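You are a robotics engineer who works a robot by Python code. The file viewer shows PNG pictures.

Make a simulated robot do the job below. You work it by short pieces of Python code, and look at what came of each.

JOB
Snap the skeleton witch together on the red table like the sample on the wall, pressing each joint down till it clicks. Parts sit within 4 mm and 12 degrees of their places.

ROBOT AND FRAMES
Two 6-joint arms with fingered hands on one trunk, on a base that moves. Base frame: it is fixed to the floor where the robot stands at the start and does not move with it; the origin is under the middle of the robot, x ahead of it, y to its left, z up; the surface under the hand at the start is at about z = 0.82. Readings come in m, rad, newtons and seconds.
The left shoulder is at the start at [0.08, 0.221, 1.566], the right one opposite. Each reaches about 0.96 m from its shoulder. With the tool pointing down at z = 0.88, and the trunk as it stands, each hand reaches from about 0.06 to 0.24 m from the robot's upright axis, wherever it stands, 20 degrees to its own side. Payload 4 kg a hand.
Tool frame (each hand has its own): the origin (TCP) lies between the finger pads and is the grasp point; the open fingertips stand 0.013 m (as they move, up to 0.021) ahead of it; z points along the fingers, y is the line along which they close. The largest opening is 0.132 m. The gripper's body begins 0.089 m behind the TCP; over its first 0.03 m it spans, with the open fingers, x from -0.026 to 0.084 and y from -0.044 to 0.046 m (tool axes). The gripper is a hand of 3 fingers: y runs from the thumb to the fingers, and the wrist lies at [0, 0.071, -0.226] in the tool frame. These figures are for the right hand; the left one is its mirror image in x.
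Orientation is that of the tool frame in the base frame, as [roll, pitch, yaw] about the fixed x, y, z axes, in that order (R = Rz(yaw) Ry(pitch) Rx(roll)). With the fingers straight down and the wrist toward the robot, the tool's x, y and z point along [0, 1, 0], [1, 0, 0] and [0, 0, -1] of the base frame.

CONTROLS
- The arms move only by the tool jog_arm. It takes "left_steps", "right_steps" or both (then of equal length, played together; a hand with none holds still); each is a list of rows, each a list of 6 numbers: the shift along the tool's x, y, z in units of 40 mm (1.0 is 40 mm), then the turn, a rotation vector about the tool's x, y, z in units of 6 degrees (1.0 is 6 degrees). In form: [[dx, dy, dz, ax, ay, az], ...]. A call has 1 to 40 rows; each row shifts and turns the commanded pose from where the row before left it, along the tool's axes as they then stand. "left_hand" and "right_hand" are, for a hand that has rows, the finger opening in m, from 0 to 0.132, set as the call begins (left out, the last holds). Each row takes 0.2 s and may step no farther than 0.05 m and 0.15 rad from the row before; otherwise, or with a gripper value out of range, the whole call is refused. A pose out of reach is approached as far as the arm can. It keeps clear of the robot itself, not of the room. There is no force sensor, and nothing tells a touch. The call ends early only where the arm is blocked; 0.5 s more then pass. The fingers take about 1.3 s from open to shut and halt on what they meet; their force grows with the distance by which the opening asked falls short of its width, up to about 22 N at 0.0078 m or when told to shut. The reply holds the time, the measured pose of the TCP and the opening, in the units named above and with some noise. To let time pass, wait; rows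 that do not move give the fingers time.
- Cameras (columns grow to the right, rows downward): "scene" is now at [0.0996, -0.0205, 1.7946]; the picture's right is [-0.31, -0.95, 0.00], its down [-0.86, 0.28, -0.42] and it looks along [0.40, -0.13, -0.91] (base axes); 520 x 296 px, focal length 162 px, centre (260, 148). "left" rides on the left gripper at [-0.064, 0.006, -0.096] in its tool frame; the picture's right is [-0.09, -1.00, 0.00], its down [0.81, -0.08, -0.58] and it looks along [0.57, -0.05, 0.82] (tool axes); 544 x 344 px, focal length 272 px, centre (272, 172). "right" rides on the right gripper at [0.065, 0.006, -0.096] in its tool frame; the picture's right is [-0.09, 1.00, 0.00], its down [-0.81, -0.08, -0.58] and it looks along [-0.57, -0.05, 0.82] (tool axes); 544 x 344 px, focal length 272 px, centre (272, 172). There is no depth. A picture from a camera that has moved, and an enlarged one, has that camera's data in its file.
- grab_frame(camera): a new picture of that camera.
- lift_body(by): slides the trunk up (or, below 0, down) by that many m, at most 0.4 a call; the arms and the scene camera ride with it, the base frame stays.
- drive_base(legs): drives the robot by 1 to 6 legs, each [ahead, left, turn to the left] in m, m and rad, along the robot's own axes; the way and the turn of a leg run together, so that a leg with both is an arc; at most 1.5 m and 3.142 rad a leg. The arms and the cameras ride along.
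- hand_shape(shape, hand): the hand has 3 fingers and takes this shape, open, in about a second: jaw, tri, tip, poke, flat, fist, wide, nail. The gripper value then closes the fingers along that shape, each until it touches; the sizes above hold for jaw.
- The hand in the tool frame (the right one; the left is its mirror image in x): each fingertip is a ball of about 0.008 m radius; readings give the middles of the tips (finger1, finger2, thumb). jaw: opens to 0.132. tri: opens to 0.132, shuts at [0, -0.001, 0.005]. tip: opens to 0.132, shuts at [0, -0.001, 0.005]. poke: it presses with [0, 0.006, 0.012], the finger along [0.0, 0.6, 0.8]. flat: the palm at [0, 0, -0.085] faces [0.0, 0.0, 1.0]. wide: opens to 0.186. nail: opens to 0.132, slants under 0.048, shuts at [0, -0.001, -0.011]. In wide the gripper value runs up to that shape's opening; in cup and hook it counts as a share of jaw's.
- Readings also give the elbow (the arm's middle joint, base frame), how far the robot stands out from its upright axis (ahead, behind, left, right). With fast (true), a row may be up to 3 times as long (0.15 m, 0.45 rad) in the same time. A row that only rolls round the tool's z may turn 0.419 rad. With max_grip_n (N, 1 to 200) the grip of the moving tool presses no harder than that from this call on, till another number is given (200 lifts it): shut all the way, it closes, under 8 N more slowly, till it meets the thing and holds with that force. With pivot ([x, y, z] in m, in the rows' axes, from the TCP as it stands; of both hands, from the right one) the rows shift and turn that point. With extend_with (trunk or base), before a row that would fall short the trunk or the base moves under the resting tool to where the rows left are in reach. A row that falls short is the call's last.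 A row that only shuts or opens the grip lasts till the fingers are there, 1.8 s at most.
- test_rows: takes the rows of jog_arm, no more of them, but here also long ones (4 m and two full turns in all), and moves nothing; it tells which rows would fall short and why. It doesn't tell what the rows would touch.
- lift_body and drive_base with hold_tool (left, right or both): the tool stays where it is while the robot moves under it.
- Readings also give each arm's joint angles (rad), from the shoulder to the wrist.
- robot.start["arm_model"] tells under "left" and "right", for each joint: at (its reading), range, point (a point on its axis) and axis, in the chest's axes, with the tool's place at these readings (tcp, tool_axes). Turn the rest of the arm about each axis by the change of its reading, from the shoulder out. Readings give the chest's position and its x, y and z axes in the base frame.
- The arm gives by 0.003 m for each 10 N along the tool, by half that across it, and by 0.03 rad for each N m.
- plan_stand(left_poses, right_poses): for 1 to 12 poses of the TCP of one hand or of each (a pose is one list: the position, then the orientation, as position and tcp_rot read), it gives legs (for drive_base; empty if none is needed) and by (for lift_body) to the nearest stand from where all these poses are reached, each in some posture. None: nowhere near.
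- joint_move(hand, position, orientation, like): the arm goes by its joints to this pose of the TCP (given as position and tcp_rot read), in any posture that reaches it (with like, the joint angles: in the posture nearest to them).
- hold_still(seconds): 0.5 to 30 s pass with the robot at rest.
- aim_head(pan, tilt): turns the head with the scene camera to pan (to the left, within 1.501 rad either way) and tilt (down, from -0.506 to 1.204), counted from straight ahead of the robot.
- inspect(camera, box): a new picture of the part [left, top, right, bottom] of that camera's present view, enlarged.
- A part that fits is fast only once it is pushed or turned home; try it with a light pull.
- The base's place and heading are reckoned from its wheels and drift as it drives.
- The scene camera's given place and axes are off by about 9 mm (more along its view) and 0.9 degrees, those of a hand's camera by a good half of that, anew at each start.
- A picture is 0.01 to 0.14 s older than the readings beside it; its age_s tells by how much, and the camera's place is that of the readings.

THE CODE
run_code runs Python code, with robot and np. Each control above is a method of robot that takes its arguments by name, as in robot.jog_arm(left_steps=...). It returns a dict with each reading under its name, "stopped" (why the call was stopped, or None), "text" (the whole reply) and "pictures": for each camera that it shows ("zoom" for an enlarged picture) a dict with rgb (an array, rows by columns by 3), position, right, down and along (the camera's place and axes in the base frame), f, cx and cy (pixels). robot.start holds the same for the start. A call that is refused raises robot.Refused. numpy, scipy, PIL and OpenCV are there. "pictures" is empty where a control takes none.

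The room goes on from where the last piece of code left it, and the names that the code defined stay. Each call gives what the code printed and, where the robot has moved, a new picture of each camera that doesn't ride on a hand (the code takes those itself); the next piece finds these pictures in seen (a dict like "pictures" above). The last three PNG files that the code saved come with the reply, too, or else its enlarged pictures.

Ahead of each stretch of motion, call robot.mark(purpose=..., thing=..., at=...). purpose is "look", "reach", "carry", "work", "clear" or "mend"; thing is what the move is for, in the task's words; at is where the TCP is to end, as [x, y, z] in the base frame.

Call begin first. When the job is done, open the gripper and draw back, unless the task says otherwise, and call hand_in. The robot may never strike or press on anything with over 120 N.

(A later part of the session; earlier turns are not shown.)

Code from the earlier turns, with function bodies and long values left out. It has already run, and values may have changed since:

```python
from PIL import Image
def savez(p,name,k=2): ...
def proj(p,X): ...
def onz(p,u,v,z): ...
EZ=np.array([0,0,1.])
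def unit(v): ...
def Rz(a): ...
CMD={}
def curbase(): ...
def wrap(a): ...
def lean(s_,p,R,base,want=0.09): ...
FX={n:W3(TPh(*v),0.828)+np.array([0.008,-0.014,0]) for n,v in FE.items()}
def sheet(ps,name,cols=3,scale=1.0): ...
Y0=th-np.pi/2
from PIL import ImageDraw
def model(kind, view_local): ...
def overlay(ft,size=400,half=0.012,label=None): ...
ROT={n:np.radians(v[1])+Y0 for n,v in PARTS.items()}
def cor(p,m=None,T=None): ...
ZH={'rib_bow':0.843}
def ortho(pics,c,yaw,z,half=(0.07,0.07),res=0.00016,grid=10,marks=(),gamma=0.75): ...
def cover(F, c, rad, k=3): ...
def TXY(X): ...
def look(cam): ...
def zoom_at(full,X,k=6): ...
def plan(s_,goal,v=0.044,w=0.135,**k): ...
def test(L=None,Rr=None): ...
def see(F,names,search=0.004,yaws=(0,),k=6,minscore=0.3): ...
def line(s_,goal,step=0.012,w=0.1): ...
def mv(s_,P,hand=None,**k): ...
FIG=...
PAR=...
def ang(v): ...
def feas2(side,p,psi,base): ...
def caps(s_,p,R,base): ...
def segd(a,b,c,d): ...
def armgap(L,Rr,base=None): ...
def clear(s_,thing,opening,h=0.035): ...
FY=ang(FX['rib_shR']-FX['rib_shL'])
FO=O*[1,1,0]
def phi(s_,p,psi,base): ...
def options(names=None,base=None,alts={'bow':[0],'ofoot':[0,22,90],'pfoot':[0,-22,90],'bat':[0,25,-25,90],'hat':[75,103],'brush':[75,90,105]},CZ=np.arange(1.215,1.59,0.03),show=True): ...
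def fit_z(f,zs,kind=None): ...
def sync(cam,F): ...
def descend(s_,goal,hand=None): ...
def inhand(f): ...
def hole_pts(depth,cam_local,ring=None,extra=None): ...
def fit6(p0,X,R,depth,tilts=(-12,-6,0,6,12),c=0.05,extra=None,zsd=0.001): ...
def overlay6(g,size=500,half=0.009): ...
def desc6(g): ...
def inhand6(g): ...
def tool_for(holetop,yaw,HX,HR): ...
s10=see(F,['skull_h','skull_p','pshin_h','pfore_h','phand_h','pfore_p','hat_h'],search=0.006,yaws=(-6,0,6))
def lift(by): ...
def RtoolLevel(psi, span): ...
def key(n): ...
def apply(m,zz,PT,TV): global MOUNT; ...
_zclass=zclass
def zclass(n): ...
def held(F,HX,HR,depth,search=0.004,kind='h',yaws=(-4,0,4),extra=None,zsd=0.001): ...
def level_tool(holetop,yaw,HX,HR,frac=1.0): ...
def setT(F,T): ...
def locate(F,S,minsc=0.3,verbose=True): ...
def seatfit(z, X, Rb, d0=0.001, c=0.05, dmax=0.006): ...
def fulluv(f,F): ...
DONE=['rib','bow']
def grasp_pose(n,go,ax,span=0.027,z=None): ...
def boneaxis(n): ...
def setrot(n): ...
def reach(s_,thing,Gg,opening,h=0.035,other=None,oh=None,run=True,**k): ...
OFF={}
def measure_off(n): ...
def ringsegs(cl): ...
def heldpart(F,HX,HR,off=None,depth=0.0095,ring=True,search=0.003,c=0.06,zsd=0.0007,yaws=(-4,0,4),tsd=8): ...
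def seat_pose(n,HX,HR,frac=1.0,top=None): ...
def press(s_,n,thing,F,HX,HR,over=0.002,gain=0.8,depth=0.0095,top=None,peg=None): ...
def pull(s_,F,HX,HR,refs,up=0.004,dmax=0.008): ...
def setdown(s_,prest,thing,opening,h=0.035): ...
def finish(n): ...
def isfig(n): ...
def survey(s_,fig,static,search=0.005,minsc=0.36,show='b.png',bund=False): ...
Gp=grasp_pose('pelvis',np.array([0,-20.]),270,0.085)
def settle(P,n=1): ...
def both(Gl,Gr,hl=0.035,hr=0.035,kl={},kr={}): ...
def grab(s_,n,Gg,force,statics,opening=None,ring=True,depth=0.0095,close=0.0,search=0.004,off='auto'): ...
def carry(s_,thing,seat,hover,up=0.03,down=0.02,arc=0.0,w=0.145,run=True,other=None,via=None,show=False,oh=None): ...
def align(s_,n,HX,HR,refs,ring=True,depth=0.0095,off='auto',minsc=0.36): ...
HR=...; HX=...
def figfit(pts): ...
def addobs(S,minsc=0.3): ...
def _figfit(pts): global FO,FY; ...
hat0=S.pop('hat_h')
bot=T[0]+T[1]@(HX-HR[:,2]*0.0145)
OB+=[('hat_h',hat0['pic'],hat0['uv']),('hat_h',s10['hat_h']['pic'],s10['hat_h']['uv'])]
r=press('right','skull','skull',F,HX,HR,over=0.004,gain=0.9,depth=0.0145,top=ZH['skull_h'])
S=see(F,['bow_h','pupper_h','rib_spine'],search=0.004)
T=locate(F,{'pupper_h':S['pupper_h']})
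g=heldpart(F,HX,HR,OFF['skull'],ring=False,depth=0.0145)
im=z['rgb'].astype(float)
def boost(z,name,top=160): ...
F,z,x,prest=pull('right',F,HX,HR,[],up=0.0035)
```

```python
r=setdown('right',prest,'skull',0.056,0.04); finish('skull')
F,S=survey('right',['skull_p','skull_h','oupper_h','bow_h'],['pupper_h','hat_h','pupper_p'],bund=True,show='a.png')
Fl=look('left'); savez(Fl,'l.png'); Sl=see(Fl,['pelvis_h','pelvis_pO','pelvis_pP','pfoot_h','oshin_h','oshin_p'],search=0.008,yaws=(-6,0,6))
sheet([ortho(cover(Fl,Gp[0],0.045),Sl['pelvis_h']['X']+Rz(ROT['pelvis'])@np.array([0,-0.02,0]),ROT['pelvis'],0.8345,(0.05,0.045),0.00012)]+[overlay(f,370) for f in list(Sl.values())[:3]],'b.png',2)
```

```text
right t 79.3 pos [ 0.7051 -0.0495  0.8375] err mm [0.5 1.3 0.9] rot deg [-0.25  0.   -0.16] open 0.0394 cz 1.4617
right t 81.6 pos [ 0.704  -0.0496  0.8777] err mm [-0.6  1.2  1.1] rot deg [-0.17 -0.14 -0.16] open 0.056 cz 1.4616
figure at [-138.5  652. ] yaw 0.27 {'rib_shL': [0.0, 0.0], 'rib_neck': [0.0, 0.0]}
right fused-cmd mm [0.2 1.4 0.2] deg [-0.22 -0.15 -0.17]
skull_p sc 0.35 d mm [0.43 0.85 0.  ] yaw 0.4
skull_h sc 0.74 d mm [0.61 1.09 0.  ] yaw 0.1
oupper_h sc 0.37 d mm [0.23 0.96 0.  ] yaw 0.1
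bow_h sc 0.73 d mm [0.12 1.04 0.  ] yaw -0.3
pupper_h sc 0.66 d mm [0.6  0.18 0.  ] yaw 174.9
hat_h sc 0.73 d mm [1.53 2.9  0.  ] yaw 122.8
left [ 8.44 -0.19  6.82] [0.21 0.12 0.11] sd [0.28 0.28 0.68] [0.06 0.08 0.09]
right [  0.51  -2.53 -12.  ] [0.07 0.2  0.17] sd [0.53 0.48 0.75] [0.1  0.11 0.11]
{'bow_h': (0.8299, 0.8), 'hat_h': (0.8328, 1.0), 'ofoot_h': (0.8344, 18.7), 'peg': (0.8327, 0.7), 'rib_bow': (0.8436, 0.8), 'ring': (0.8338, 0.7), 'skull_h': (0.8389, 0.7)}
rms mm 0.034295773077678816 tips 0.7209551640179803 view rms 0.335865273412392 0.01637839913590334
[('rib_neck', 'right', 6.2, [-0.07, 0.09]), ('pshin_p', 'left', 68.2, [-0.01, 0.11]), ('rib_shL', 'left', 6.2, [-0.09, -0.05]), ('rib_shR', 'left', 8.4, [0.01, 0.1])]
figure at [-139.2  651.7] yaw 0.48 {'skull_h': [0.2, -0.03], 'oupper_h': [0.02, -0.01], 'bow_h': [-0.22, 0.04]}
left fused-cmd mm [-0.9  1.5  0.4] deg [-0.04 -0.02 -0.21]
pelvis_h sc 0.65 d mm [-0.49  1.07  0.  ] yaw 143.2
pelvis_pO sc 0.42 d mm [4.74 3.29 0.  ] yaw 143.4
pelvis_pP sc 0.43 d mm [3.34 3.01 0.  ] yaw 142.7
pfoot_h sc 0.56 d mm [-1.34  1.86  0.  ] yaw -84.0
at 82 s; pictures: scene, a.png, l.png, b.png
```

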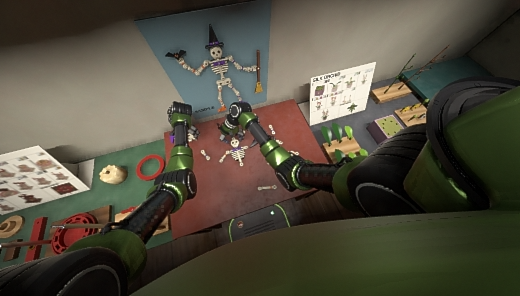

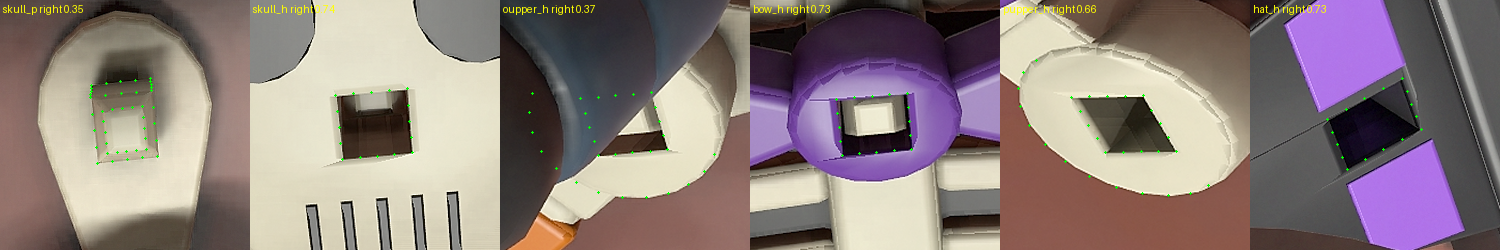

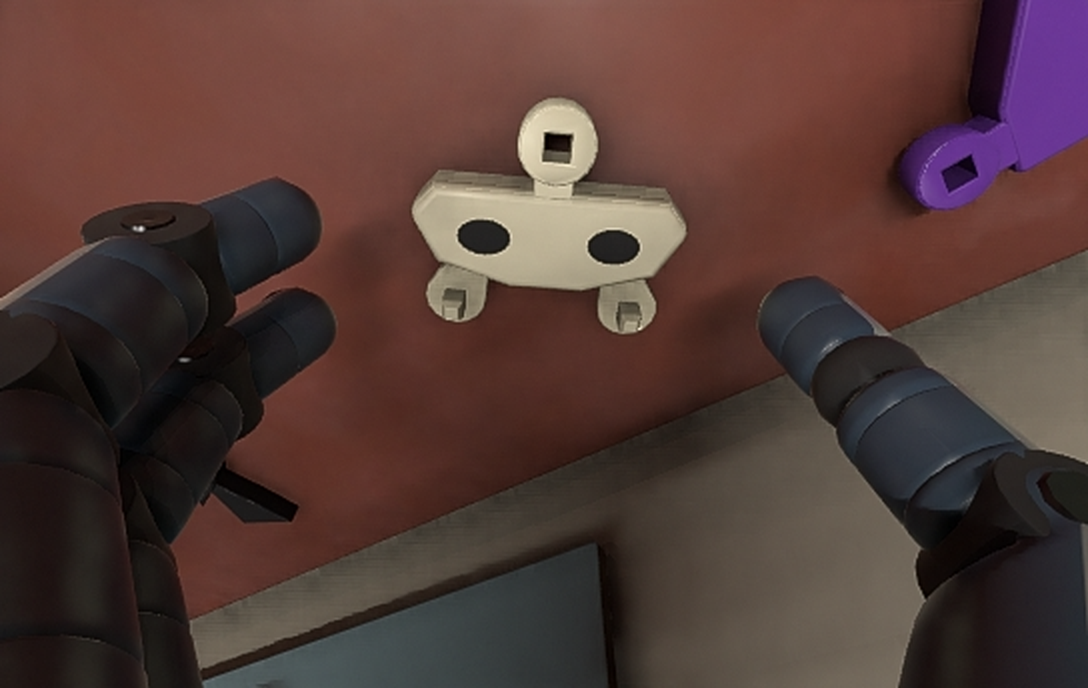

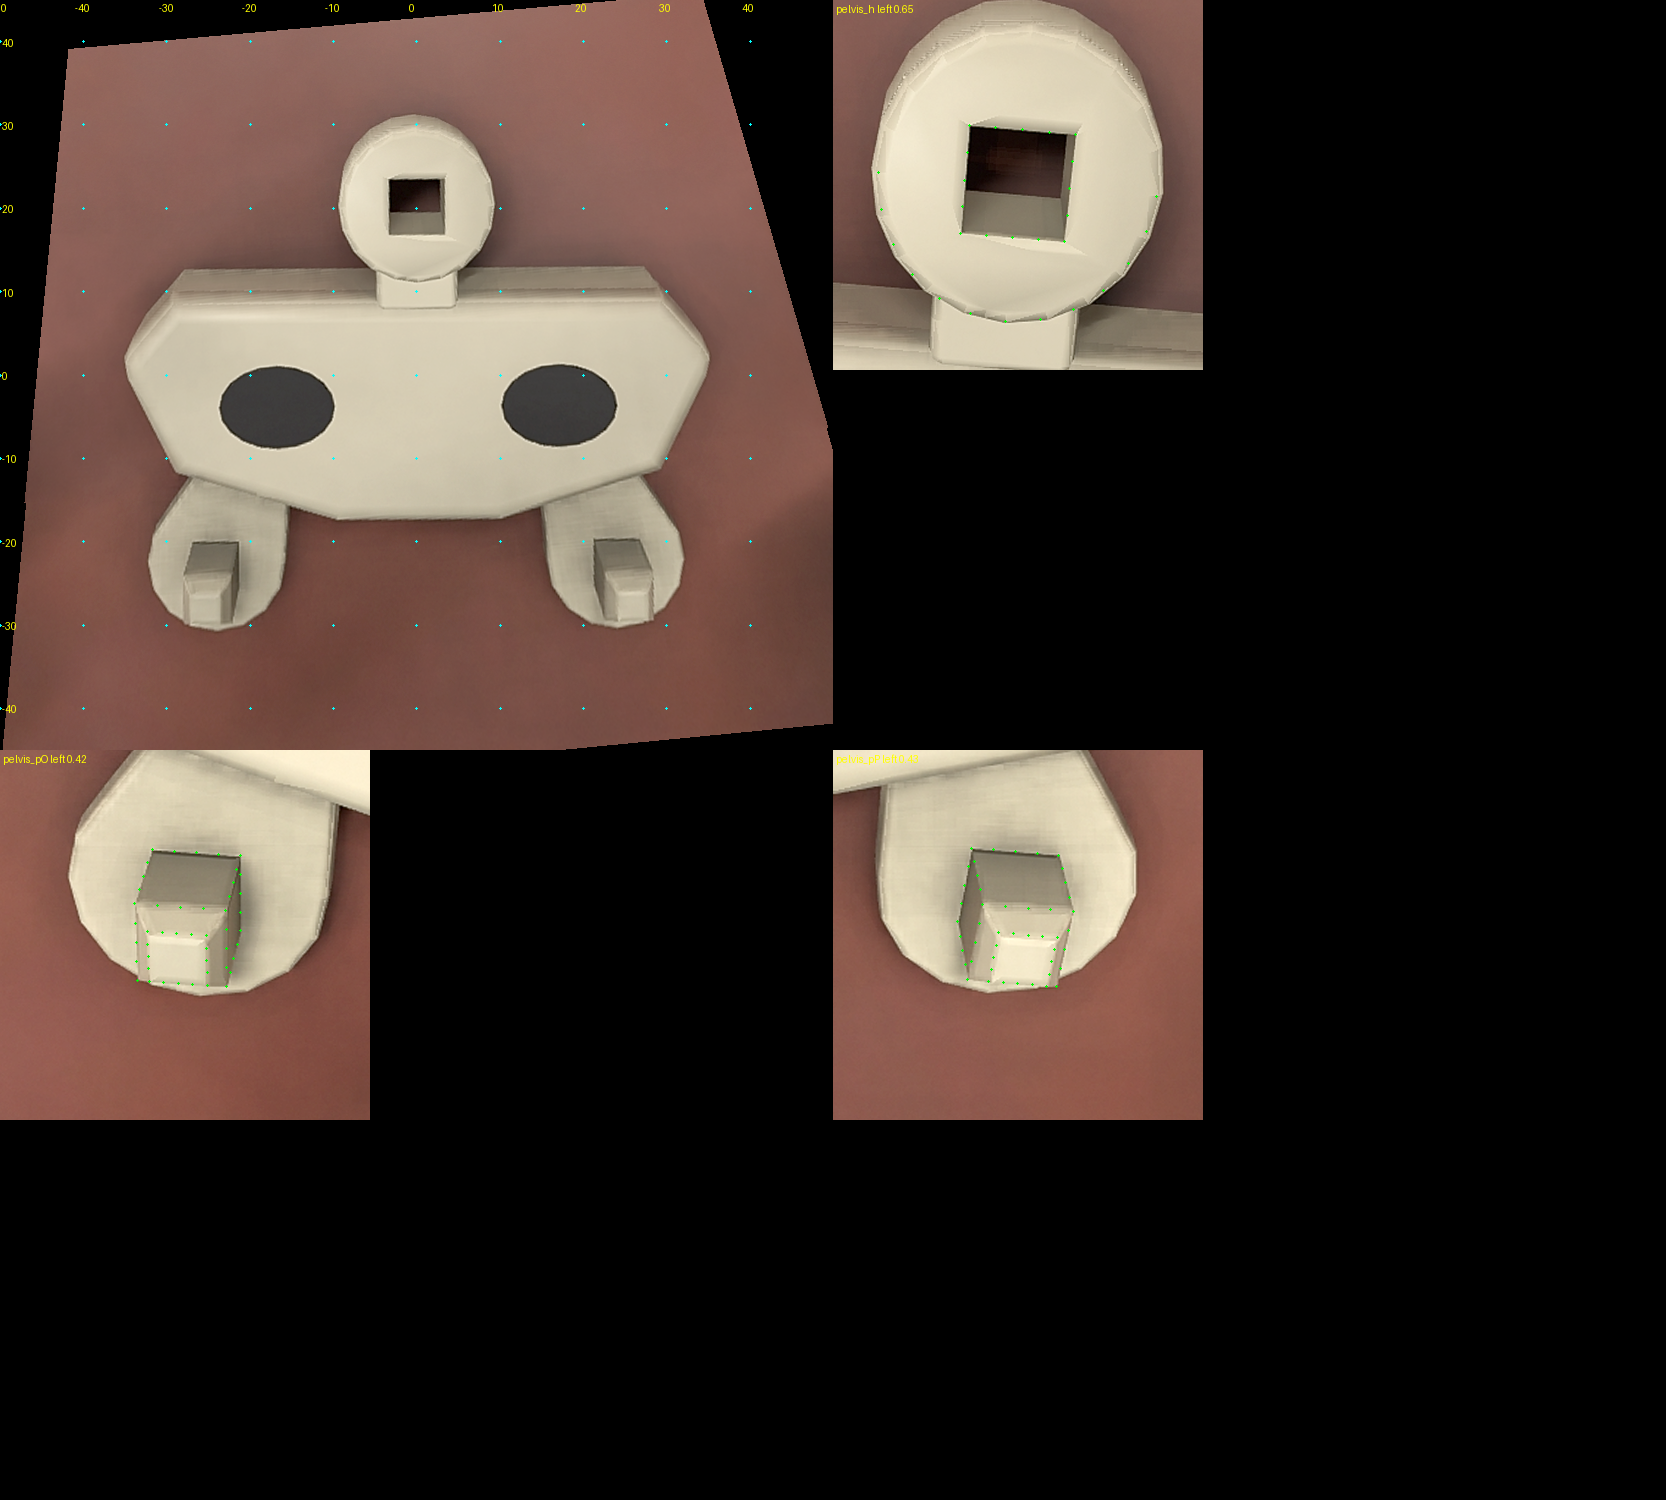

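```python
def figfit(pts):
    for n in DONE:
        if n in PAR: FIG[n+'_h']=FIG[PAR[n]]
    _figfit(pts)
    for n in DONE:
        if n in PAR: FX[n+'_h'][2]=ZH['rib_bow']+0.001 if n=='bow' else ZH.get(zclass(n+'_h'),ZH['ring'])
figfit({n:onz(cor(S[n]['pic'],T=F['T']),*S[n]['uv'],z_) for n,z_ in(('skull_h',ZH['skull_h']),('oupper_h',ZH['ring']),('bow_h',ZH['rib_bow']+0.001))})
ZH['ofoot_h']=ZH['pfoot_h']=ZH['ring']
def zclass(n): return 'ring' if n in('pelvis_h','brush_h','ofoot_h','pfoot_h') else _zclass(n)
def adopt(S,names,F=None):
    for n in names:
        z_=ZH.get(zclass(n),ZH['ring']); FX[n]=onz(cor(S[n]['pic'],T=F['T'] if F else None),*S[n]['uv'],z_)
addobs(Sl,0.38); adopt(Sl,['pelvis_h','pelvis_pO','pelvis_pP','pfoot_h']); ROT['pfoot']=Sl['pfoot_h']['yaw']; CMD['left']=Fl['T']
ROT['pelvis']=ang(FX['pelvis_pP']-FX['pelvis_pO']); PO={k:Rz(ROT['pelvis']).T@(FX[k]-FX['pelvis_h']) for k in('pelvis_pO','pelvis_pP')}; print(np.degrees(ROT['pelvis']-Y0),PO)
OFF['pelvis']=PO['pelvis_pO']
for k in PO: FIG[k]=tuple(np.array(FIG['rib_spine'])+PO[k][:2]*1e3)
Gp=grasp_pose('pelvis',np.array([0,-19.5]),270,0.085,0.8362)
robot.mark(purpose='reach',thing='pelvis',at=Gp[0].tolist())
F,g=grab('left','pelvis',Gp,200,['pfoot_h'],opening=0.084)
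```

```text
figure at [-139.2  651.8] yaw 0.55 {'skull_h': [0.11, -0.03], 'oupper_h': [0.0, 0.01], 'bow_h': [-0.11, 0.02]}
143.10967944436192 {'pelvis_pO': array([-0.02604964, -0.04891017, -0.00113643]), 'pelvis_pP': array([ 0.02590824, -0.04891017, -0.00113643])}
left t 83.4 pos [0.884  0.1403 0.8333] err mm [-0.1 -1.2 -2.9] rot deg [-0.    0.09  0.26] open 0.0825 cz 1.4616
left t 84.8 pos [0.8839 0.1404 0.8332] err mm [-0.2 -1.1 -3. ] rot deg [-0.    0.09  0.26] open 0.0611 cz 1.4616
[[-0.0117, 0.0407, 0.0055], [0.0114, 0.0408, 0.0051], [-0.0005, -0.0377, 0.0036]]
left fused-cmd mm [ 0.2 -1.1 -1.7] deg [0.04 0.12 0.22]
TCP z 0.8345
sc 0.89 top(tool) [-21.3    3.51  -0.67] bottom(tool) [-21.43   3.55   8.83] lean toward tool x,y deg [ 0.8 -0.3] world z 0.8352 yaw 144.4
at 85 s; pictures: scene, l.png, a.png
```

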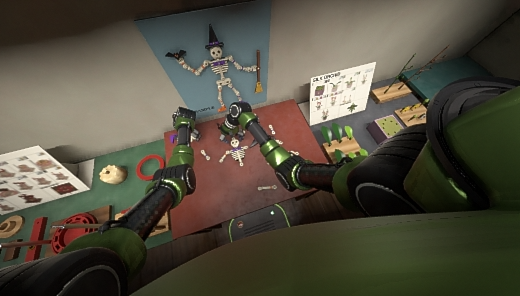

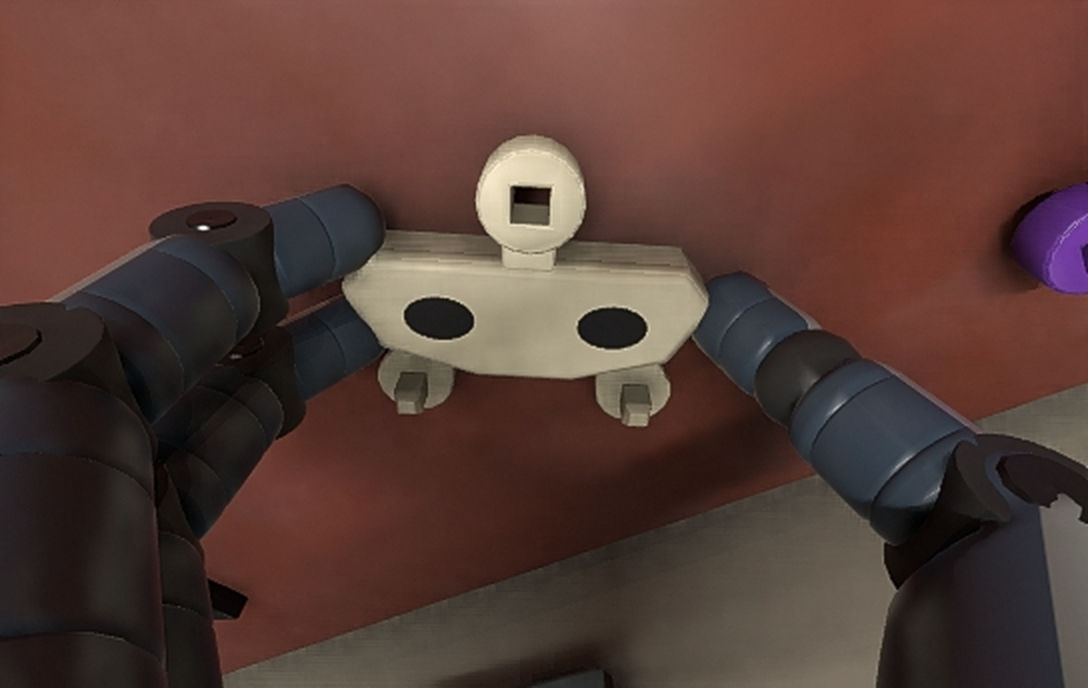

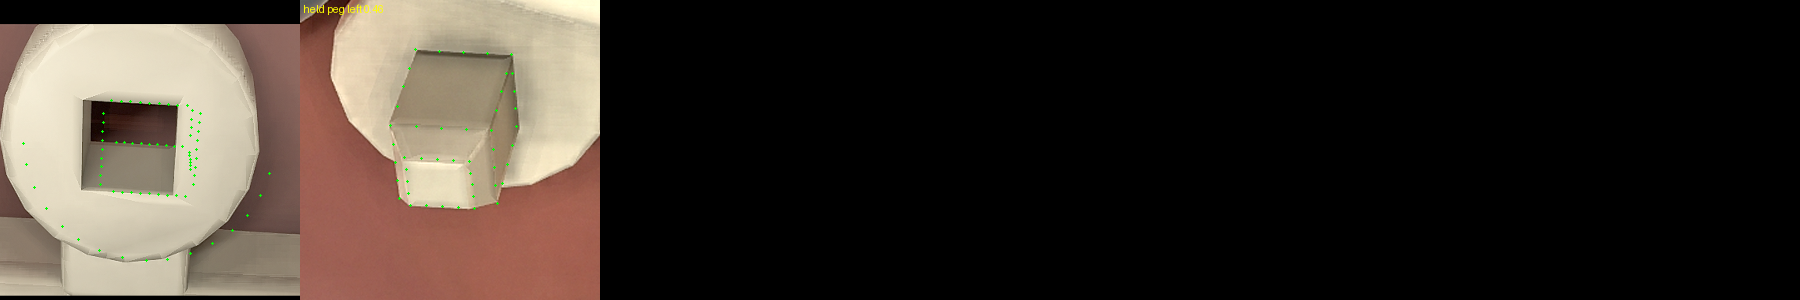

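```python
HX,HR=inhand6(g); g=heldpart(F,HX,HR,OFF['pelvis'],search=0.005); HX,HR=inhand6(g); g=heldpart(F,HX,HR,OFF['pelvis'],search=0.002); sheet(g['views'],'a.png',2)
HX,HR=inhand6(g); CMD['left']=(CMD['left'][0],CMD['left'][1])
seat=seat_pose('pelvis',HX,HR)
setrot('pthigh'); u,a=boneaxis('pthigh'); Gt=grasp_pose('pthigh',u*27,a+180)
ph=Gt[0]+EZ*0.04; Pr=settle(plan('right',(ph,lean('right',ph,Gt[1],curbase(),0.04)[0]),arc=0.01,v=0.03))
P=carry('left','pelvis',seat,(seat[0]+EZ*0.015,seat[1]),up=0.04,down=0.03,show=True,run=False,other=Pr); print(test(P,Pr))
```

```text
sc 1.42 top(tool) [-21.36   5.03  -0.92] bottom(tool) [-21.48   4.74   8.58] lean toward tool x,y deg [0.7 1.8] world z 0.8355 yaw 145.7
sc 1.42 top(tool) [-21.38   5.04  -0.98] bottom(tool) [-21.5    4.74   8.51] lean toward tool x,y deg [0.7 1.8] world z 0.8356 yaw 145.7
pthigh len 77.77 (fig 80.01) rot -93.53
right rows 11 min margin 0.29 max dq 0.11 zmin 0.875 wall 0.119 qend [ 0.03 -0.31  0.    2.02  0.26 -1.11  2.71]
left rows 31 min margin 0.07 max dq 0.16 zmin 0.851 wall 0.036 qend [-0.49 -0.03  0.    1.69  0.61 -1.37  2.  ]
rows 35 gap 0.079 max tilt 29
[[-372, 814, 840], [-372, 814, 848], [-370, 813, 863], [-365, 807, 870], [-359, 800, 874], [-352, 792, 877], [-345, 783, 878], [-337, 774, 880], [-328, 764, 881], [-320, 754, 881], [-311, 744, 882], [-303, 734, 882], [-295, 725, 883], [-286, 715, 883], [-277, 704, 883], [-268, 694, 883], [-258, 683, 882], [-248, 671, 882], [-239, 660, 882], [-229, 649, 882], [-219, 638, 881], [-210, 627, 881], [-202, 617, 880], [-193, 607, 879], [-185, 598, 878], [-177, 589, 878], [-169, 580, 876], [-162, 571, 875], [-154, 562, 873], [-147, 554, 871], [-141, 547, 868], [-137, 542, 865], [-134, 538, 851], [-134, 538, 848], [-134, 538, 848]]
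True
at 85 s; pictures: scene, a.png
```

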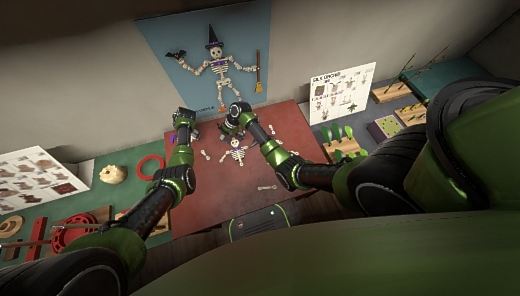

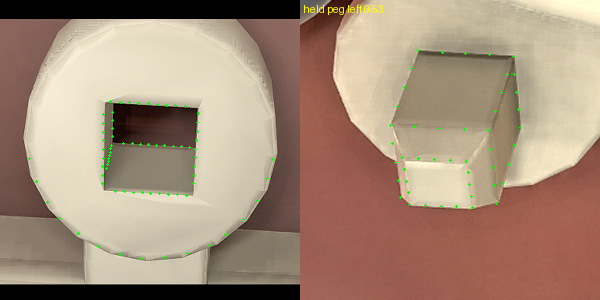

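```python
r=carry('left','pelvis',seat,(seat[0]+EZ*0.015,seat[1]),up=0.04,down=0.03,other=Pr,oh=0.03)
F,HX,HR=align('left','pelvis',HX,HR,['othigh_p','othigh_h','oupper_p','brush_h','pthigh_p'])
```

```text
left rows 31 min margin 0.07 max dq 0.16 zmin 0.851 wall 0.036 qend [-0.49 -0.03  0.    1.69  0.61 -1.37  2.  ]
rows 35 gap 0.079 max tilt 29
left t 92.8 pos [ 0.5545 -0.018   0.8468] err mm [-0.2 -3.7 -1.1] rot deg [-0.2  -0.04  0.1 ] open 0.0597 cz 1.4609
right t 92.8 pos [ 0.5041 -0.1964  0.8757] err mm [0.8 1.  0.5] rot deg [-0.23  0.01  0.13] open 0.0303 cz 1.4609
left fused-cmd mm [ 0.1 -3.3 -1.3] deg [-0.23 -0.02  0.15]
othigh_p sc 0.43 d mm [-1.78 -0.06  0.  ] yaw 269.0
othigh_h sc 0.67 d mm [-2.32 -0.38  0.  ] yaw 269.5
brush_h sc 0.00 d mm [-4.83 -4.19  0.  ] yaw 87.2
locate: corr mm [ 0.84  0.07 -0.49] mrad [ 0.21 -0.24  0.15] res {'othigh_p': np.float64(0.4), 'othigh_h': np.float64(0.6)} vs cmd [ 0.98 -3.22 -1.78]
sc 1.25 top(tool) [-21.92   4.84  -0.57] bottom(tool) [-22.07   4.56   8.93] lean toward tool x,y deg [0.9 1.7] world z 0.8466 yaw 2.0
peg-bottom [-1.48  3.52 -4.46] tilt [-0.2  0.1] yaw err 1.49
at 93 s; pictures: scene, l.png, a.png
```

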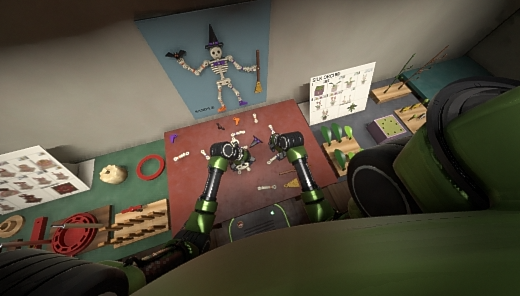

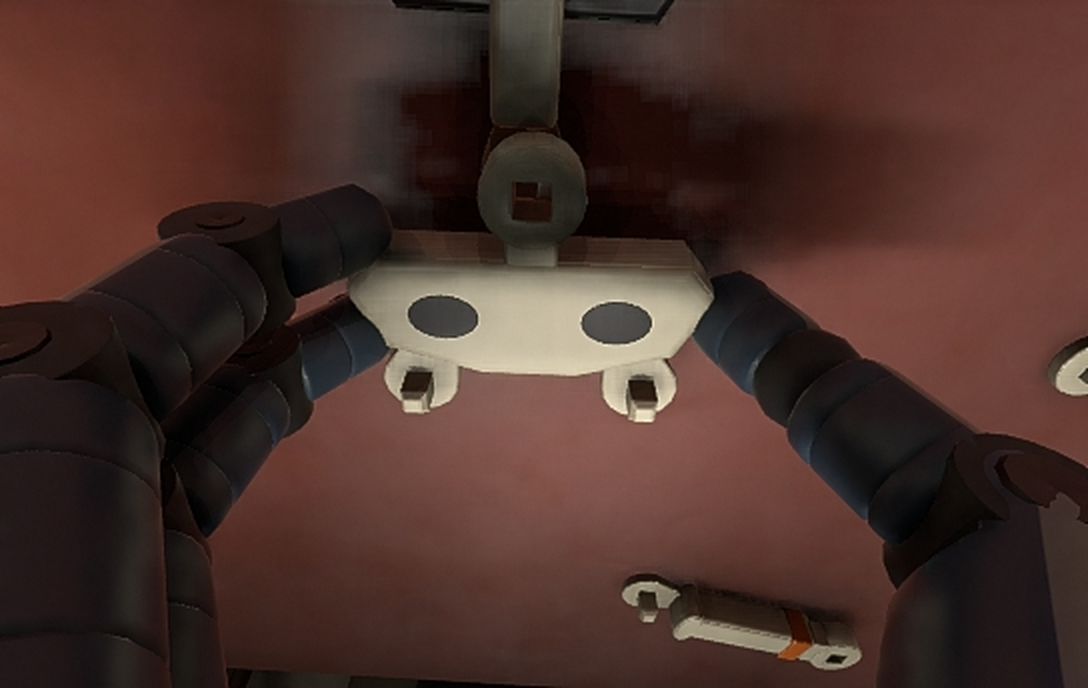

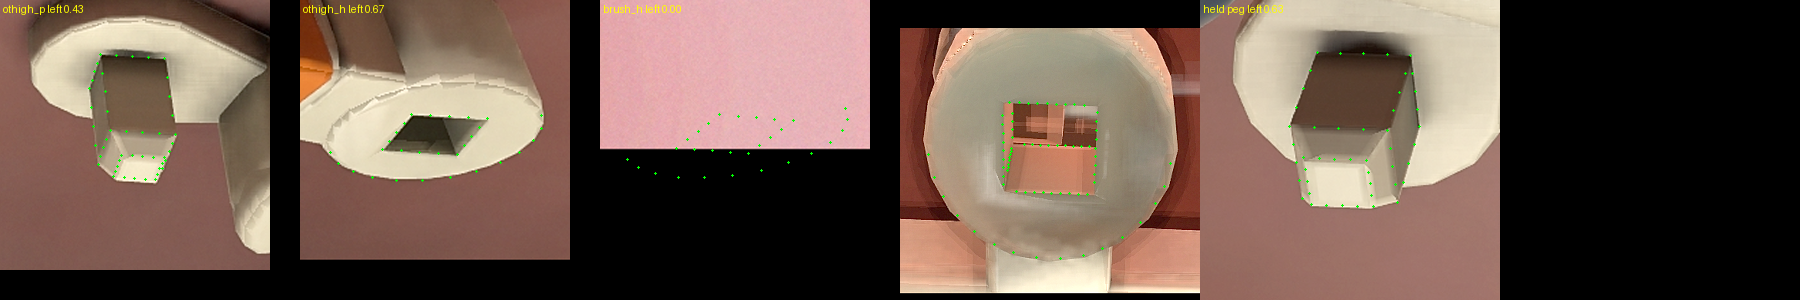

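```python
def showpeg(F,X,yaw,name='a.png',k=6,top=None):
    z=zoom_at(F,X,k); q=cor(z); im=z['rgb'].astype(float); top=top or np.percentile(im,90)
    im=Image.fromarray(np.clip(255*(im/top)**0.7,0,255).astype(np.uint8)).resize((1632,1032),Image.BICUBIC); d=ImageDraw.Draw(im); Rr=Rz(yaw)
    for a,b,w in model('p',Rr.T@unit(q['position']-X)):
        for f in np.linspace(0,1,6):
            u,v=proj(q,X+Rr@(a+f*(b-a)))*3; d.ellipse([u-2,v-2,u+1,v+1],fill=(0,255,0))
    im.save(name); return z
z=showpeg(F,FX['rib_spine'],FY)
```

```text
at 93 s; pictures: a.png
```

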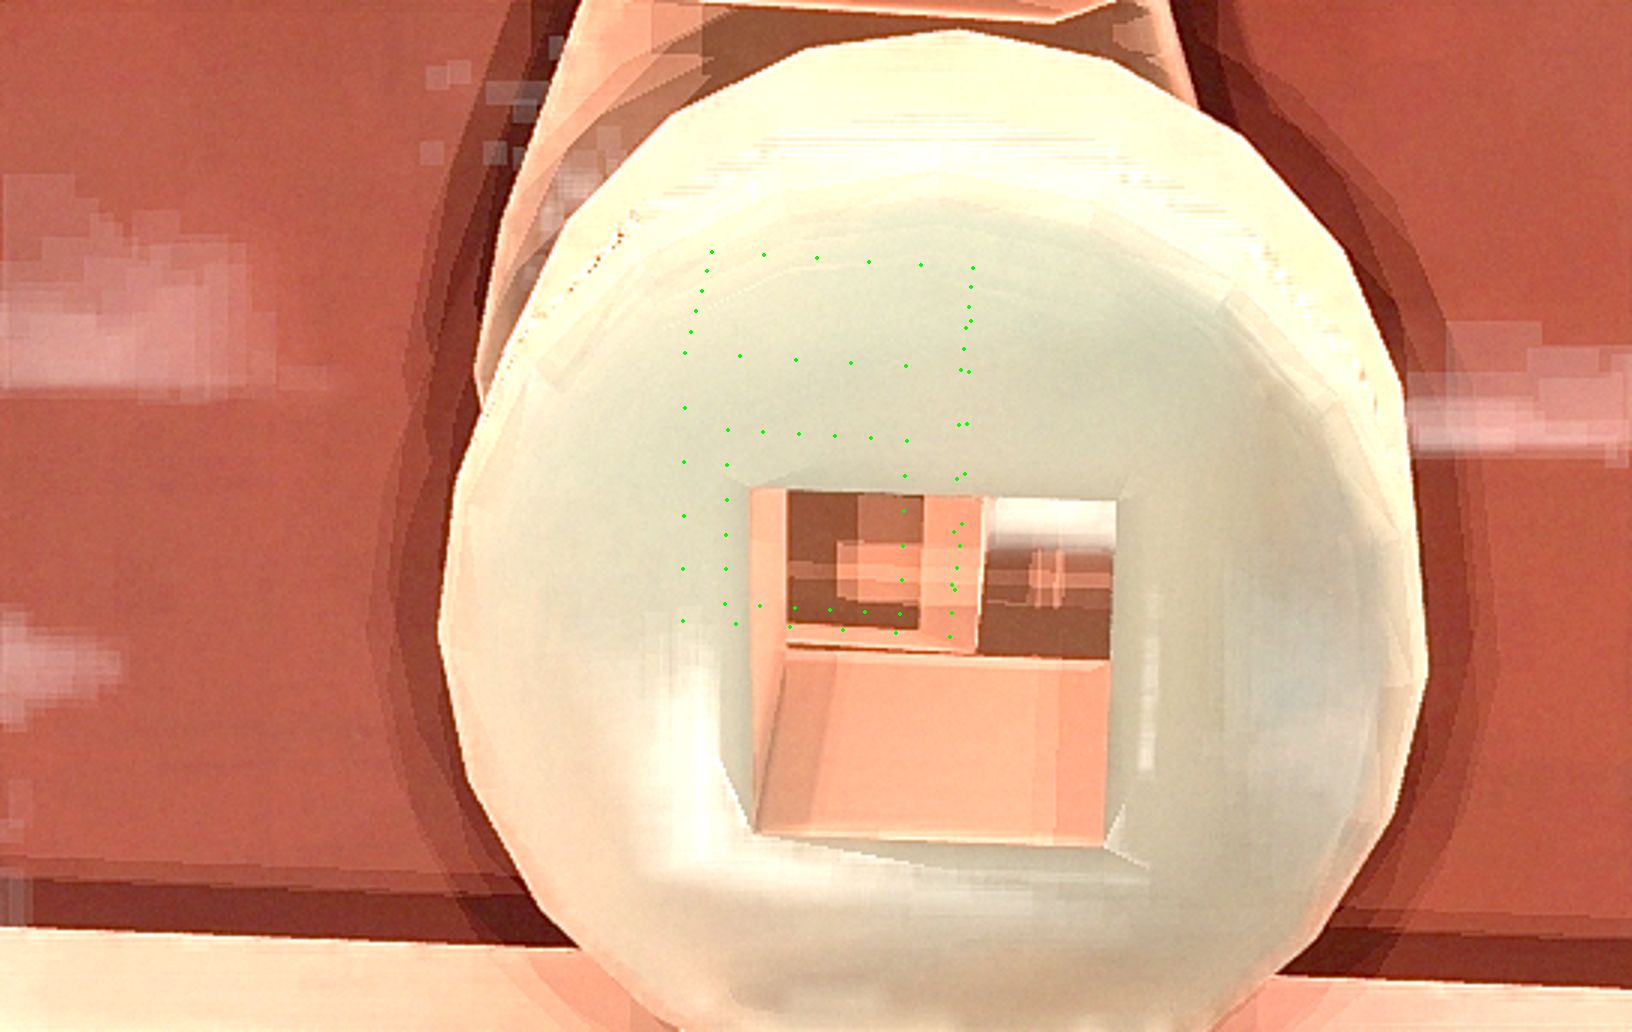

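```python
def press(s_,n,thing,F,HX,HR,over=0.004,gain=0.95,depth=0.0095,top=None,peg=None,yaw=None,**kw):
    T=F['T']; hb=HX-HR[:,2]*depth; c0=CMD[s_]; peg=FX[PAR[n]] if peg is None else peg
    ye=wrap((FY if yaw is None else yaw)-ang((T[1]@HR)[:,0])); ye=ye if abs(ye)>np.radians(0.7) else 0.
    bot=T[0]+Rz(ye)@T[1]@hb; d=(peg-bot)*[1,1,0]*gain; R1=Rz(ye)@c0[1]
    h=(T[0]+T[1]@HX)[2]-(top or ZH['ring']); gap=bot[2]-FX[PAR[n]][2]; print('to seat mm %.2f gap %.2f'%(h*1e3,gap*1e3),'shift',np.round(d*1e3,2),'yaw %.1f'%np.degrees(ye))
    h1=max(gap-0.002,0.0003); hs=([h1*0.5,h1] if np.linalg.norm(d)>0.0015 else [h1]); hs+=list(np.linspace(h1,h+over,5)[1:]); hs.append(hs[-1])
    robot.mark(purpose='work',thing=thing,at=[float(x) for x in c0[0]+d-EZ*hs[-1]])
    return mv(s_,[(c0[0]+d-EZ*x,R1) for x in hs],**kw)
def checkseat(s_,HX,HR,dmax=0.006):
    F=look(s_); savez(F,'l.png'); p,R=F['T']; z=zoom_at(F,p+R@HX); z['name']='seat'; fs,x=seatfit(z,p+R@HX,R@HR,dmax=dmax)
    boost(z,'a.png',max(60,np.percentile(z['rgb'],95))); return F,x
q=cor(z); dpeg=onz(q,919/3,630/3,FX['rib_spine'][2])-onz(q,900/3,614/3,FX['rib_spine'][2]); print(dpeg*1e3)
r=press('left','pelvis','pelvis',F,HX,HR,peg=FX['rib_spine']+dpeg); print(r['left_fingertips'])
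F,x=checkseat('left',HX,HR)
```

```text
[-0.43025826 -0.32500253  0.        ]
to seat mm 12.82 gap 4.46 shift [-1.76  3.58 -0.  ] yaw -1.5
left t 94.4 pos [ 0.5534 -0.0137  0.8341] err mm [ 0.5 -3.   3. ] rot deg [-0.71  0.08  0.04] open 0.0594 cz 1.4629
[[-0.0125, 0.038, 0.0049], [0.0119, 0.0393, 0.0045], [-0.0001, -0.0376, 0.0034]]
left fused-cmd mm [ 1.3 -3.1  3.5] deg [-0.73 -0.04  0.02]
seat: peg top 1.89 mm under the rim, side -0.10 mm, sc 0.47, hole sc 0.64
at 94 s; pictures: scene, l.png, a.png
```

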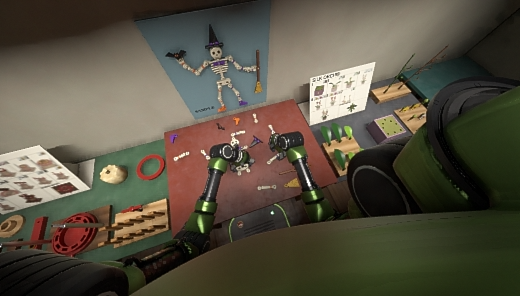

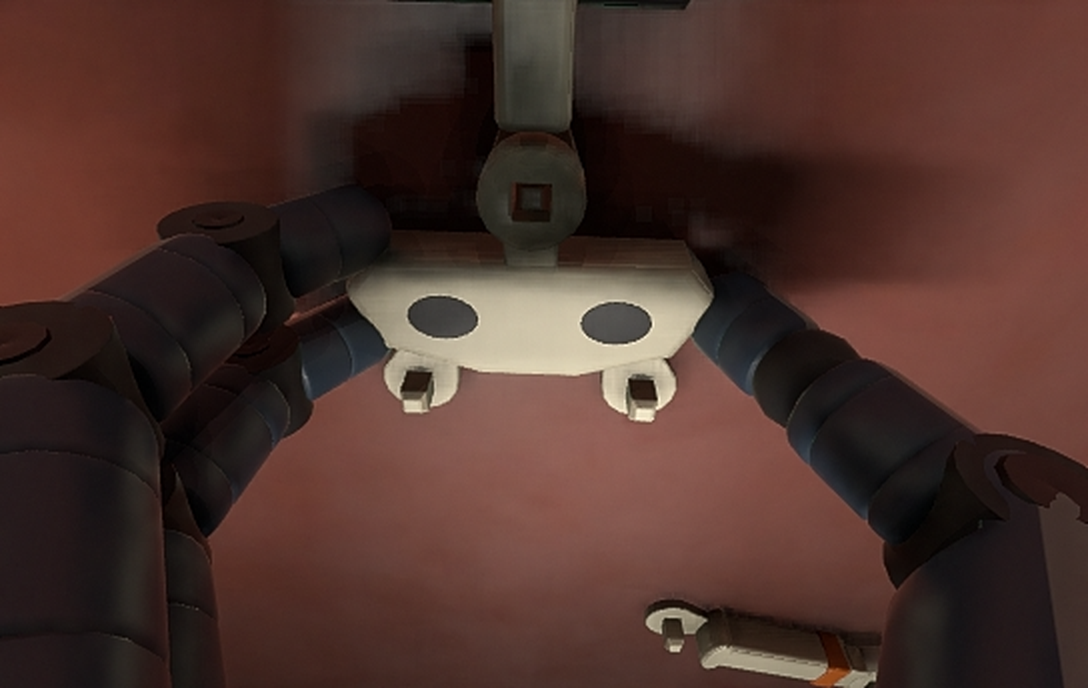

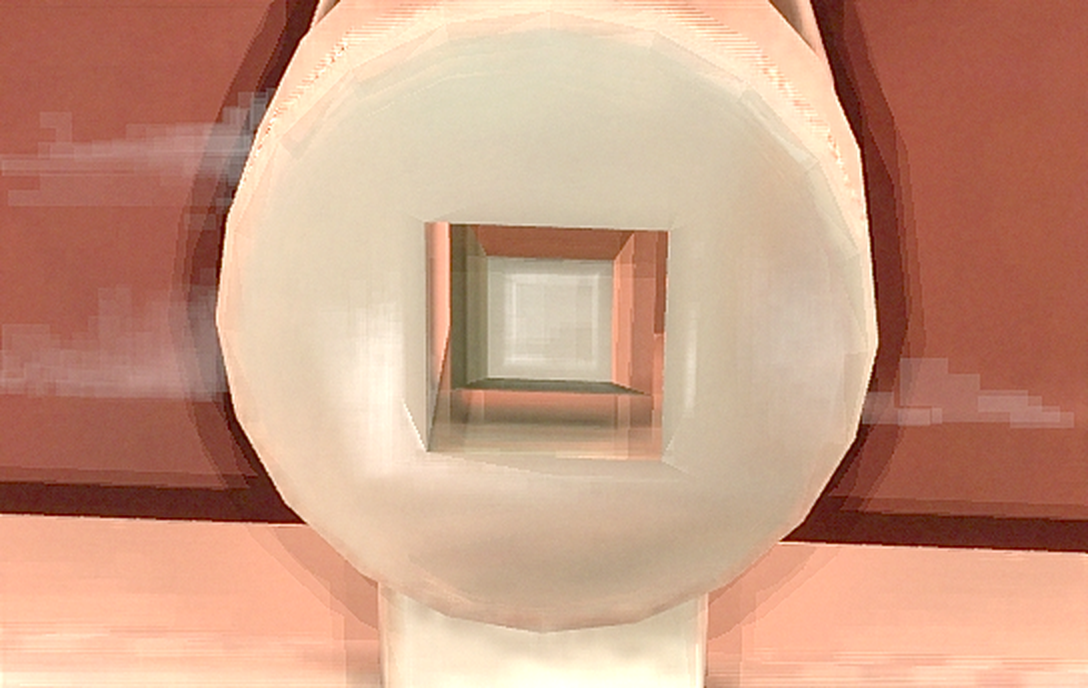

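```python
Fa=F; cpress=CMD['left']
F,z,x,prest=pull('left',F,HX,HR,[],up=0.0035); savez(F,'l.png'); boost(z,'a.png',max(60,np.percentile(z['rgb'],95)))
```

```text
left t 95.3 pos [ 0.5542 -0.0133  0.8366] err mm [ 1.3 -2.6 -2.7] rot deg [-0.18  0.2  -0.02] open 0.0594 cz 1.4611
left fused-cmd mm [ 1.1 -2.4 -2.4] deg [-0.17  0.14  0.08]
rose mm 2.3
seat: peg top 0.47 mm under the rim, side -0.09 mm, sc 0.55, hole sc 0.56
at 95 s; pictures: scene, l.png, a.png
```

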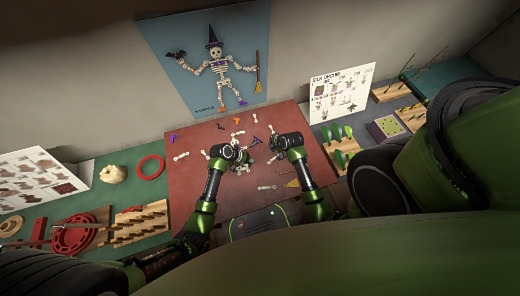

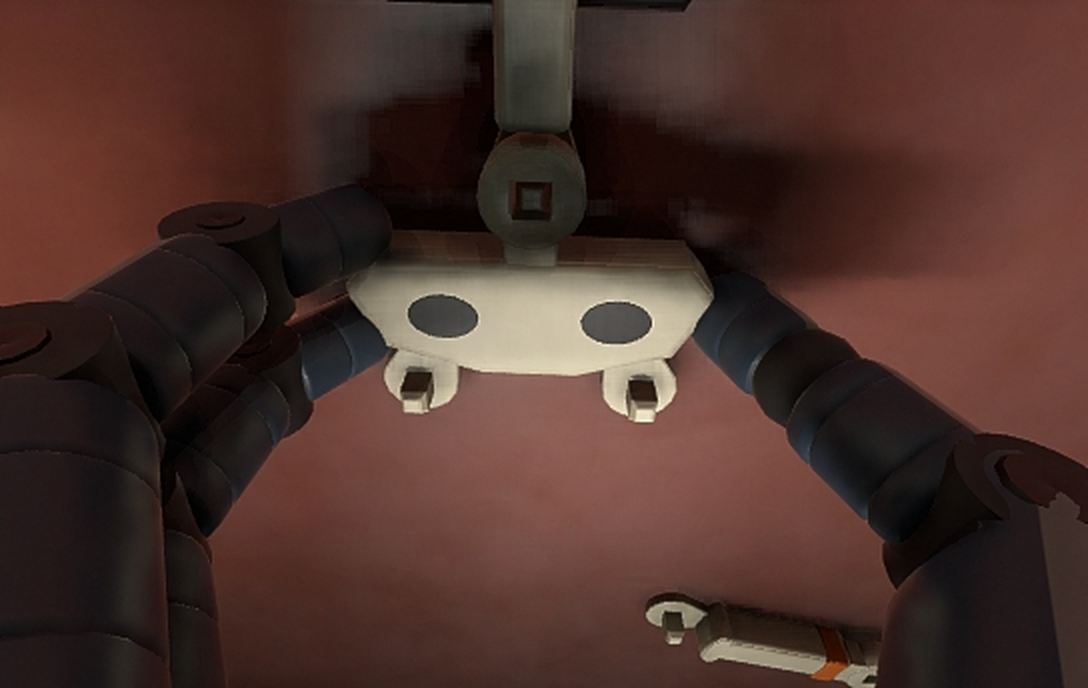

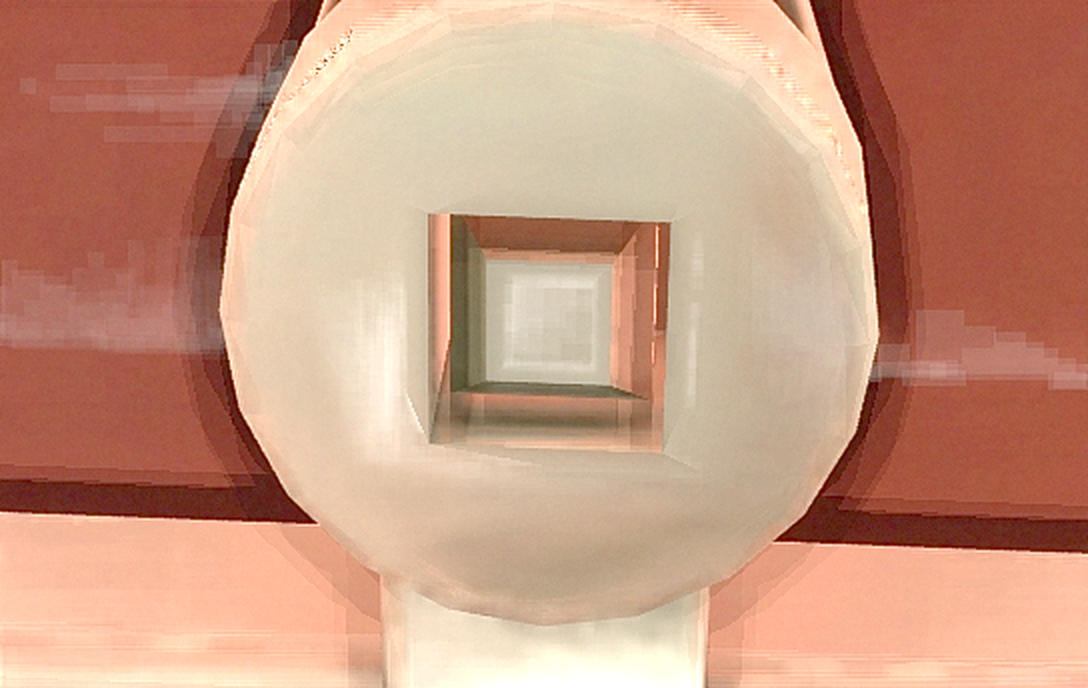

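```python
prest=cpress[0]+EZ*0.0042
r=setdown('left',prest,'pelvis',0.08,0.04); OFF.pop('pelvis'); finish('pelvis')
F,S=survey('left',['pelvis_h','pelvis_pO','pelvis_pP','oupper_p'],['othigh_p','othigh_h'],bund=True,show='b.png'); savez(F,'l.png')
z=zoom_at(F,FX['pelvis_h']); seatfit(z,FX['pelvis_h'],Rz(FY)); boost(z,'a.png',max(60,np.percentile(z['rgb'],95)))
```

```text
left t 95.9 pos [ 0.5554 -0.0141  0.8335] err mm [ 2.5 -3.4 -1.8] rot deg [-0.31  0.    0.15] open 0.0598 cz 1.4612
left t 98.2 pos [ 0.5554 -0.0121  0.8732] err mm [ 2.5 -1.4 -2.1] rot deg [-0.11  0.06  0.21] open 0.0807 cz 1.4611
figure at [-139.2  651.8] yaw 0.55 {'rib_shL': [0.0, 0.0], 'rib_neck': [0.0, -0.0]}
left fused-cmd mm [ 2.6 -2.4 -1.8] deg [-0.16  0.05  0.18]
pelvis_h sc 0.61 d mm [0.64 0.43 0.  ] yaw 0.0
pelvis_pO sc 0.46 d mm [0.93 0.58 0.  ] yaw -0.3
pelvis_pP sc 0.47 d mm [0.62 0.75 0.  ] yaw 0.5
othigh_p sc 0.48 d mm [ 0.78 -0.83  0.  ] yaw 269.5
othigh_h sc 0.69 d mm [ 0.73 -0.81  0.  ] yaw 269.0
left [ 8.49 -0.17  6.82] [0.21 0.11 0.09] sd [0.27 0.27 0.68] [0.06 0.08 0.09]
right [  0.55  -2.5  -12.02] [0.07 0.2  0.15] sd [0.53 0.47 0.75] [0.1  0.11 0.1 ]
{'bow_h': (0.8299, 0.8), 'hat_h': (0.8327, 1.0), 'peg': (0.8326, 0.7), 'rib_bow': (0.8435, 0.8), 'ring': (0.8338, 0.7), 'skull_h': (0.8389, 0.7)}
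rms mm 0.035021966808483164 tips 0.7357964680039247 view rms 0.34506443919200014 0.01691494515496334
[('rib_neck', 'right', 6.2, [-0.09, 0.09]), ('rib_shL', 'left', 6.2, [-0.1, -0.05]), ('pshin_p', 'left', 68.2, [-0.01, 0.11]), ('rib_shR', 'left', 8.4, [0.01, 0.1])]
figure at [-139.7  651.7] yaw 0.19 {'pelvis_h': [0.01, 0.01], 'pelvis_pO': [0.01, -0.01], 'pelvis_pP': [-0.02, -0.0]}
seat: peg top 1.23 mm under the rim, side 0.01 mm, sc 0.54, hole sc 0.86
at 98 s; pictures: scene, b.png, l.png, a.png
```

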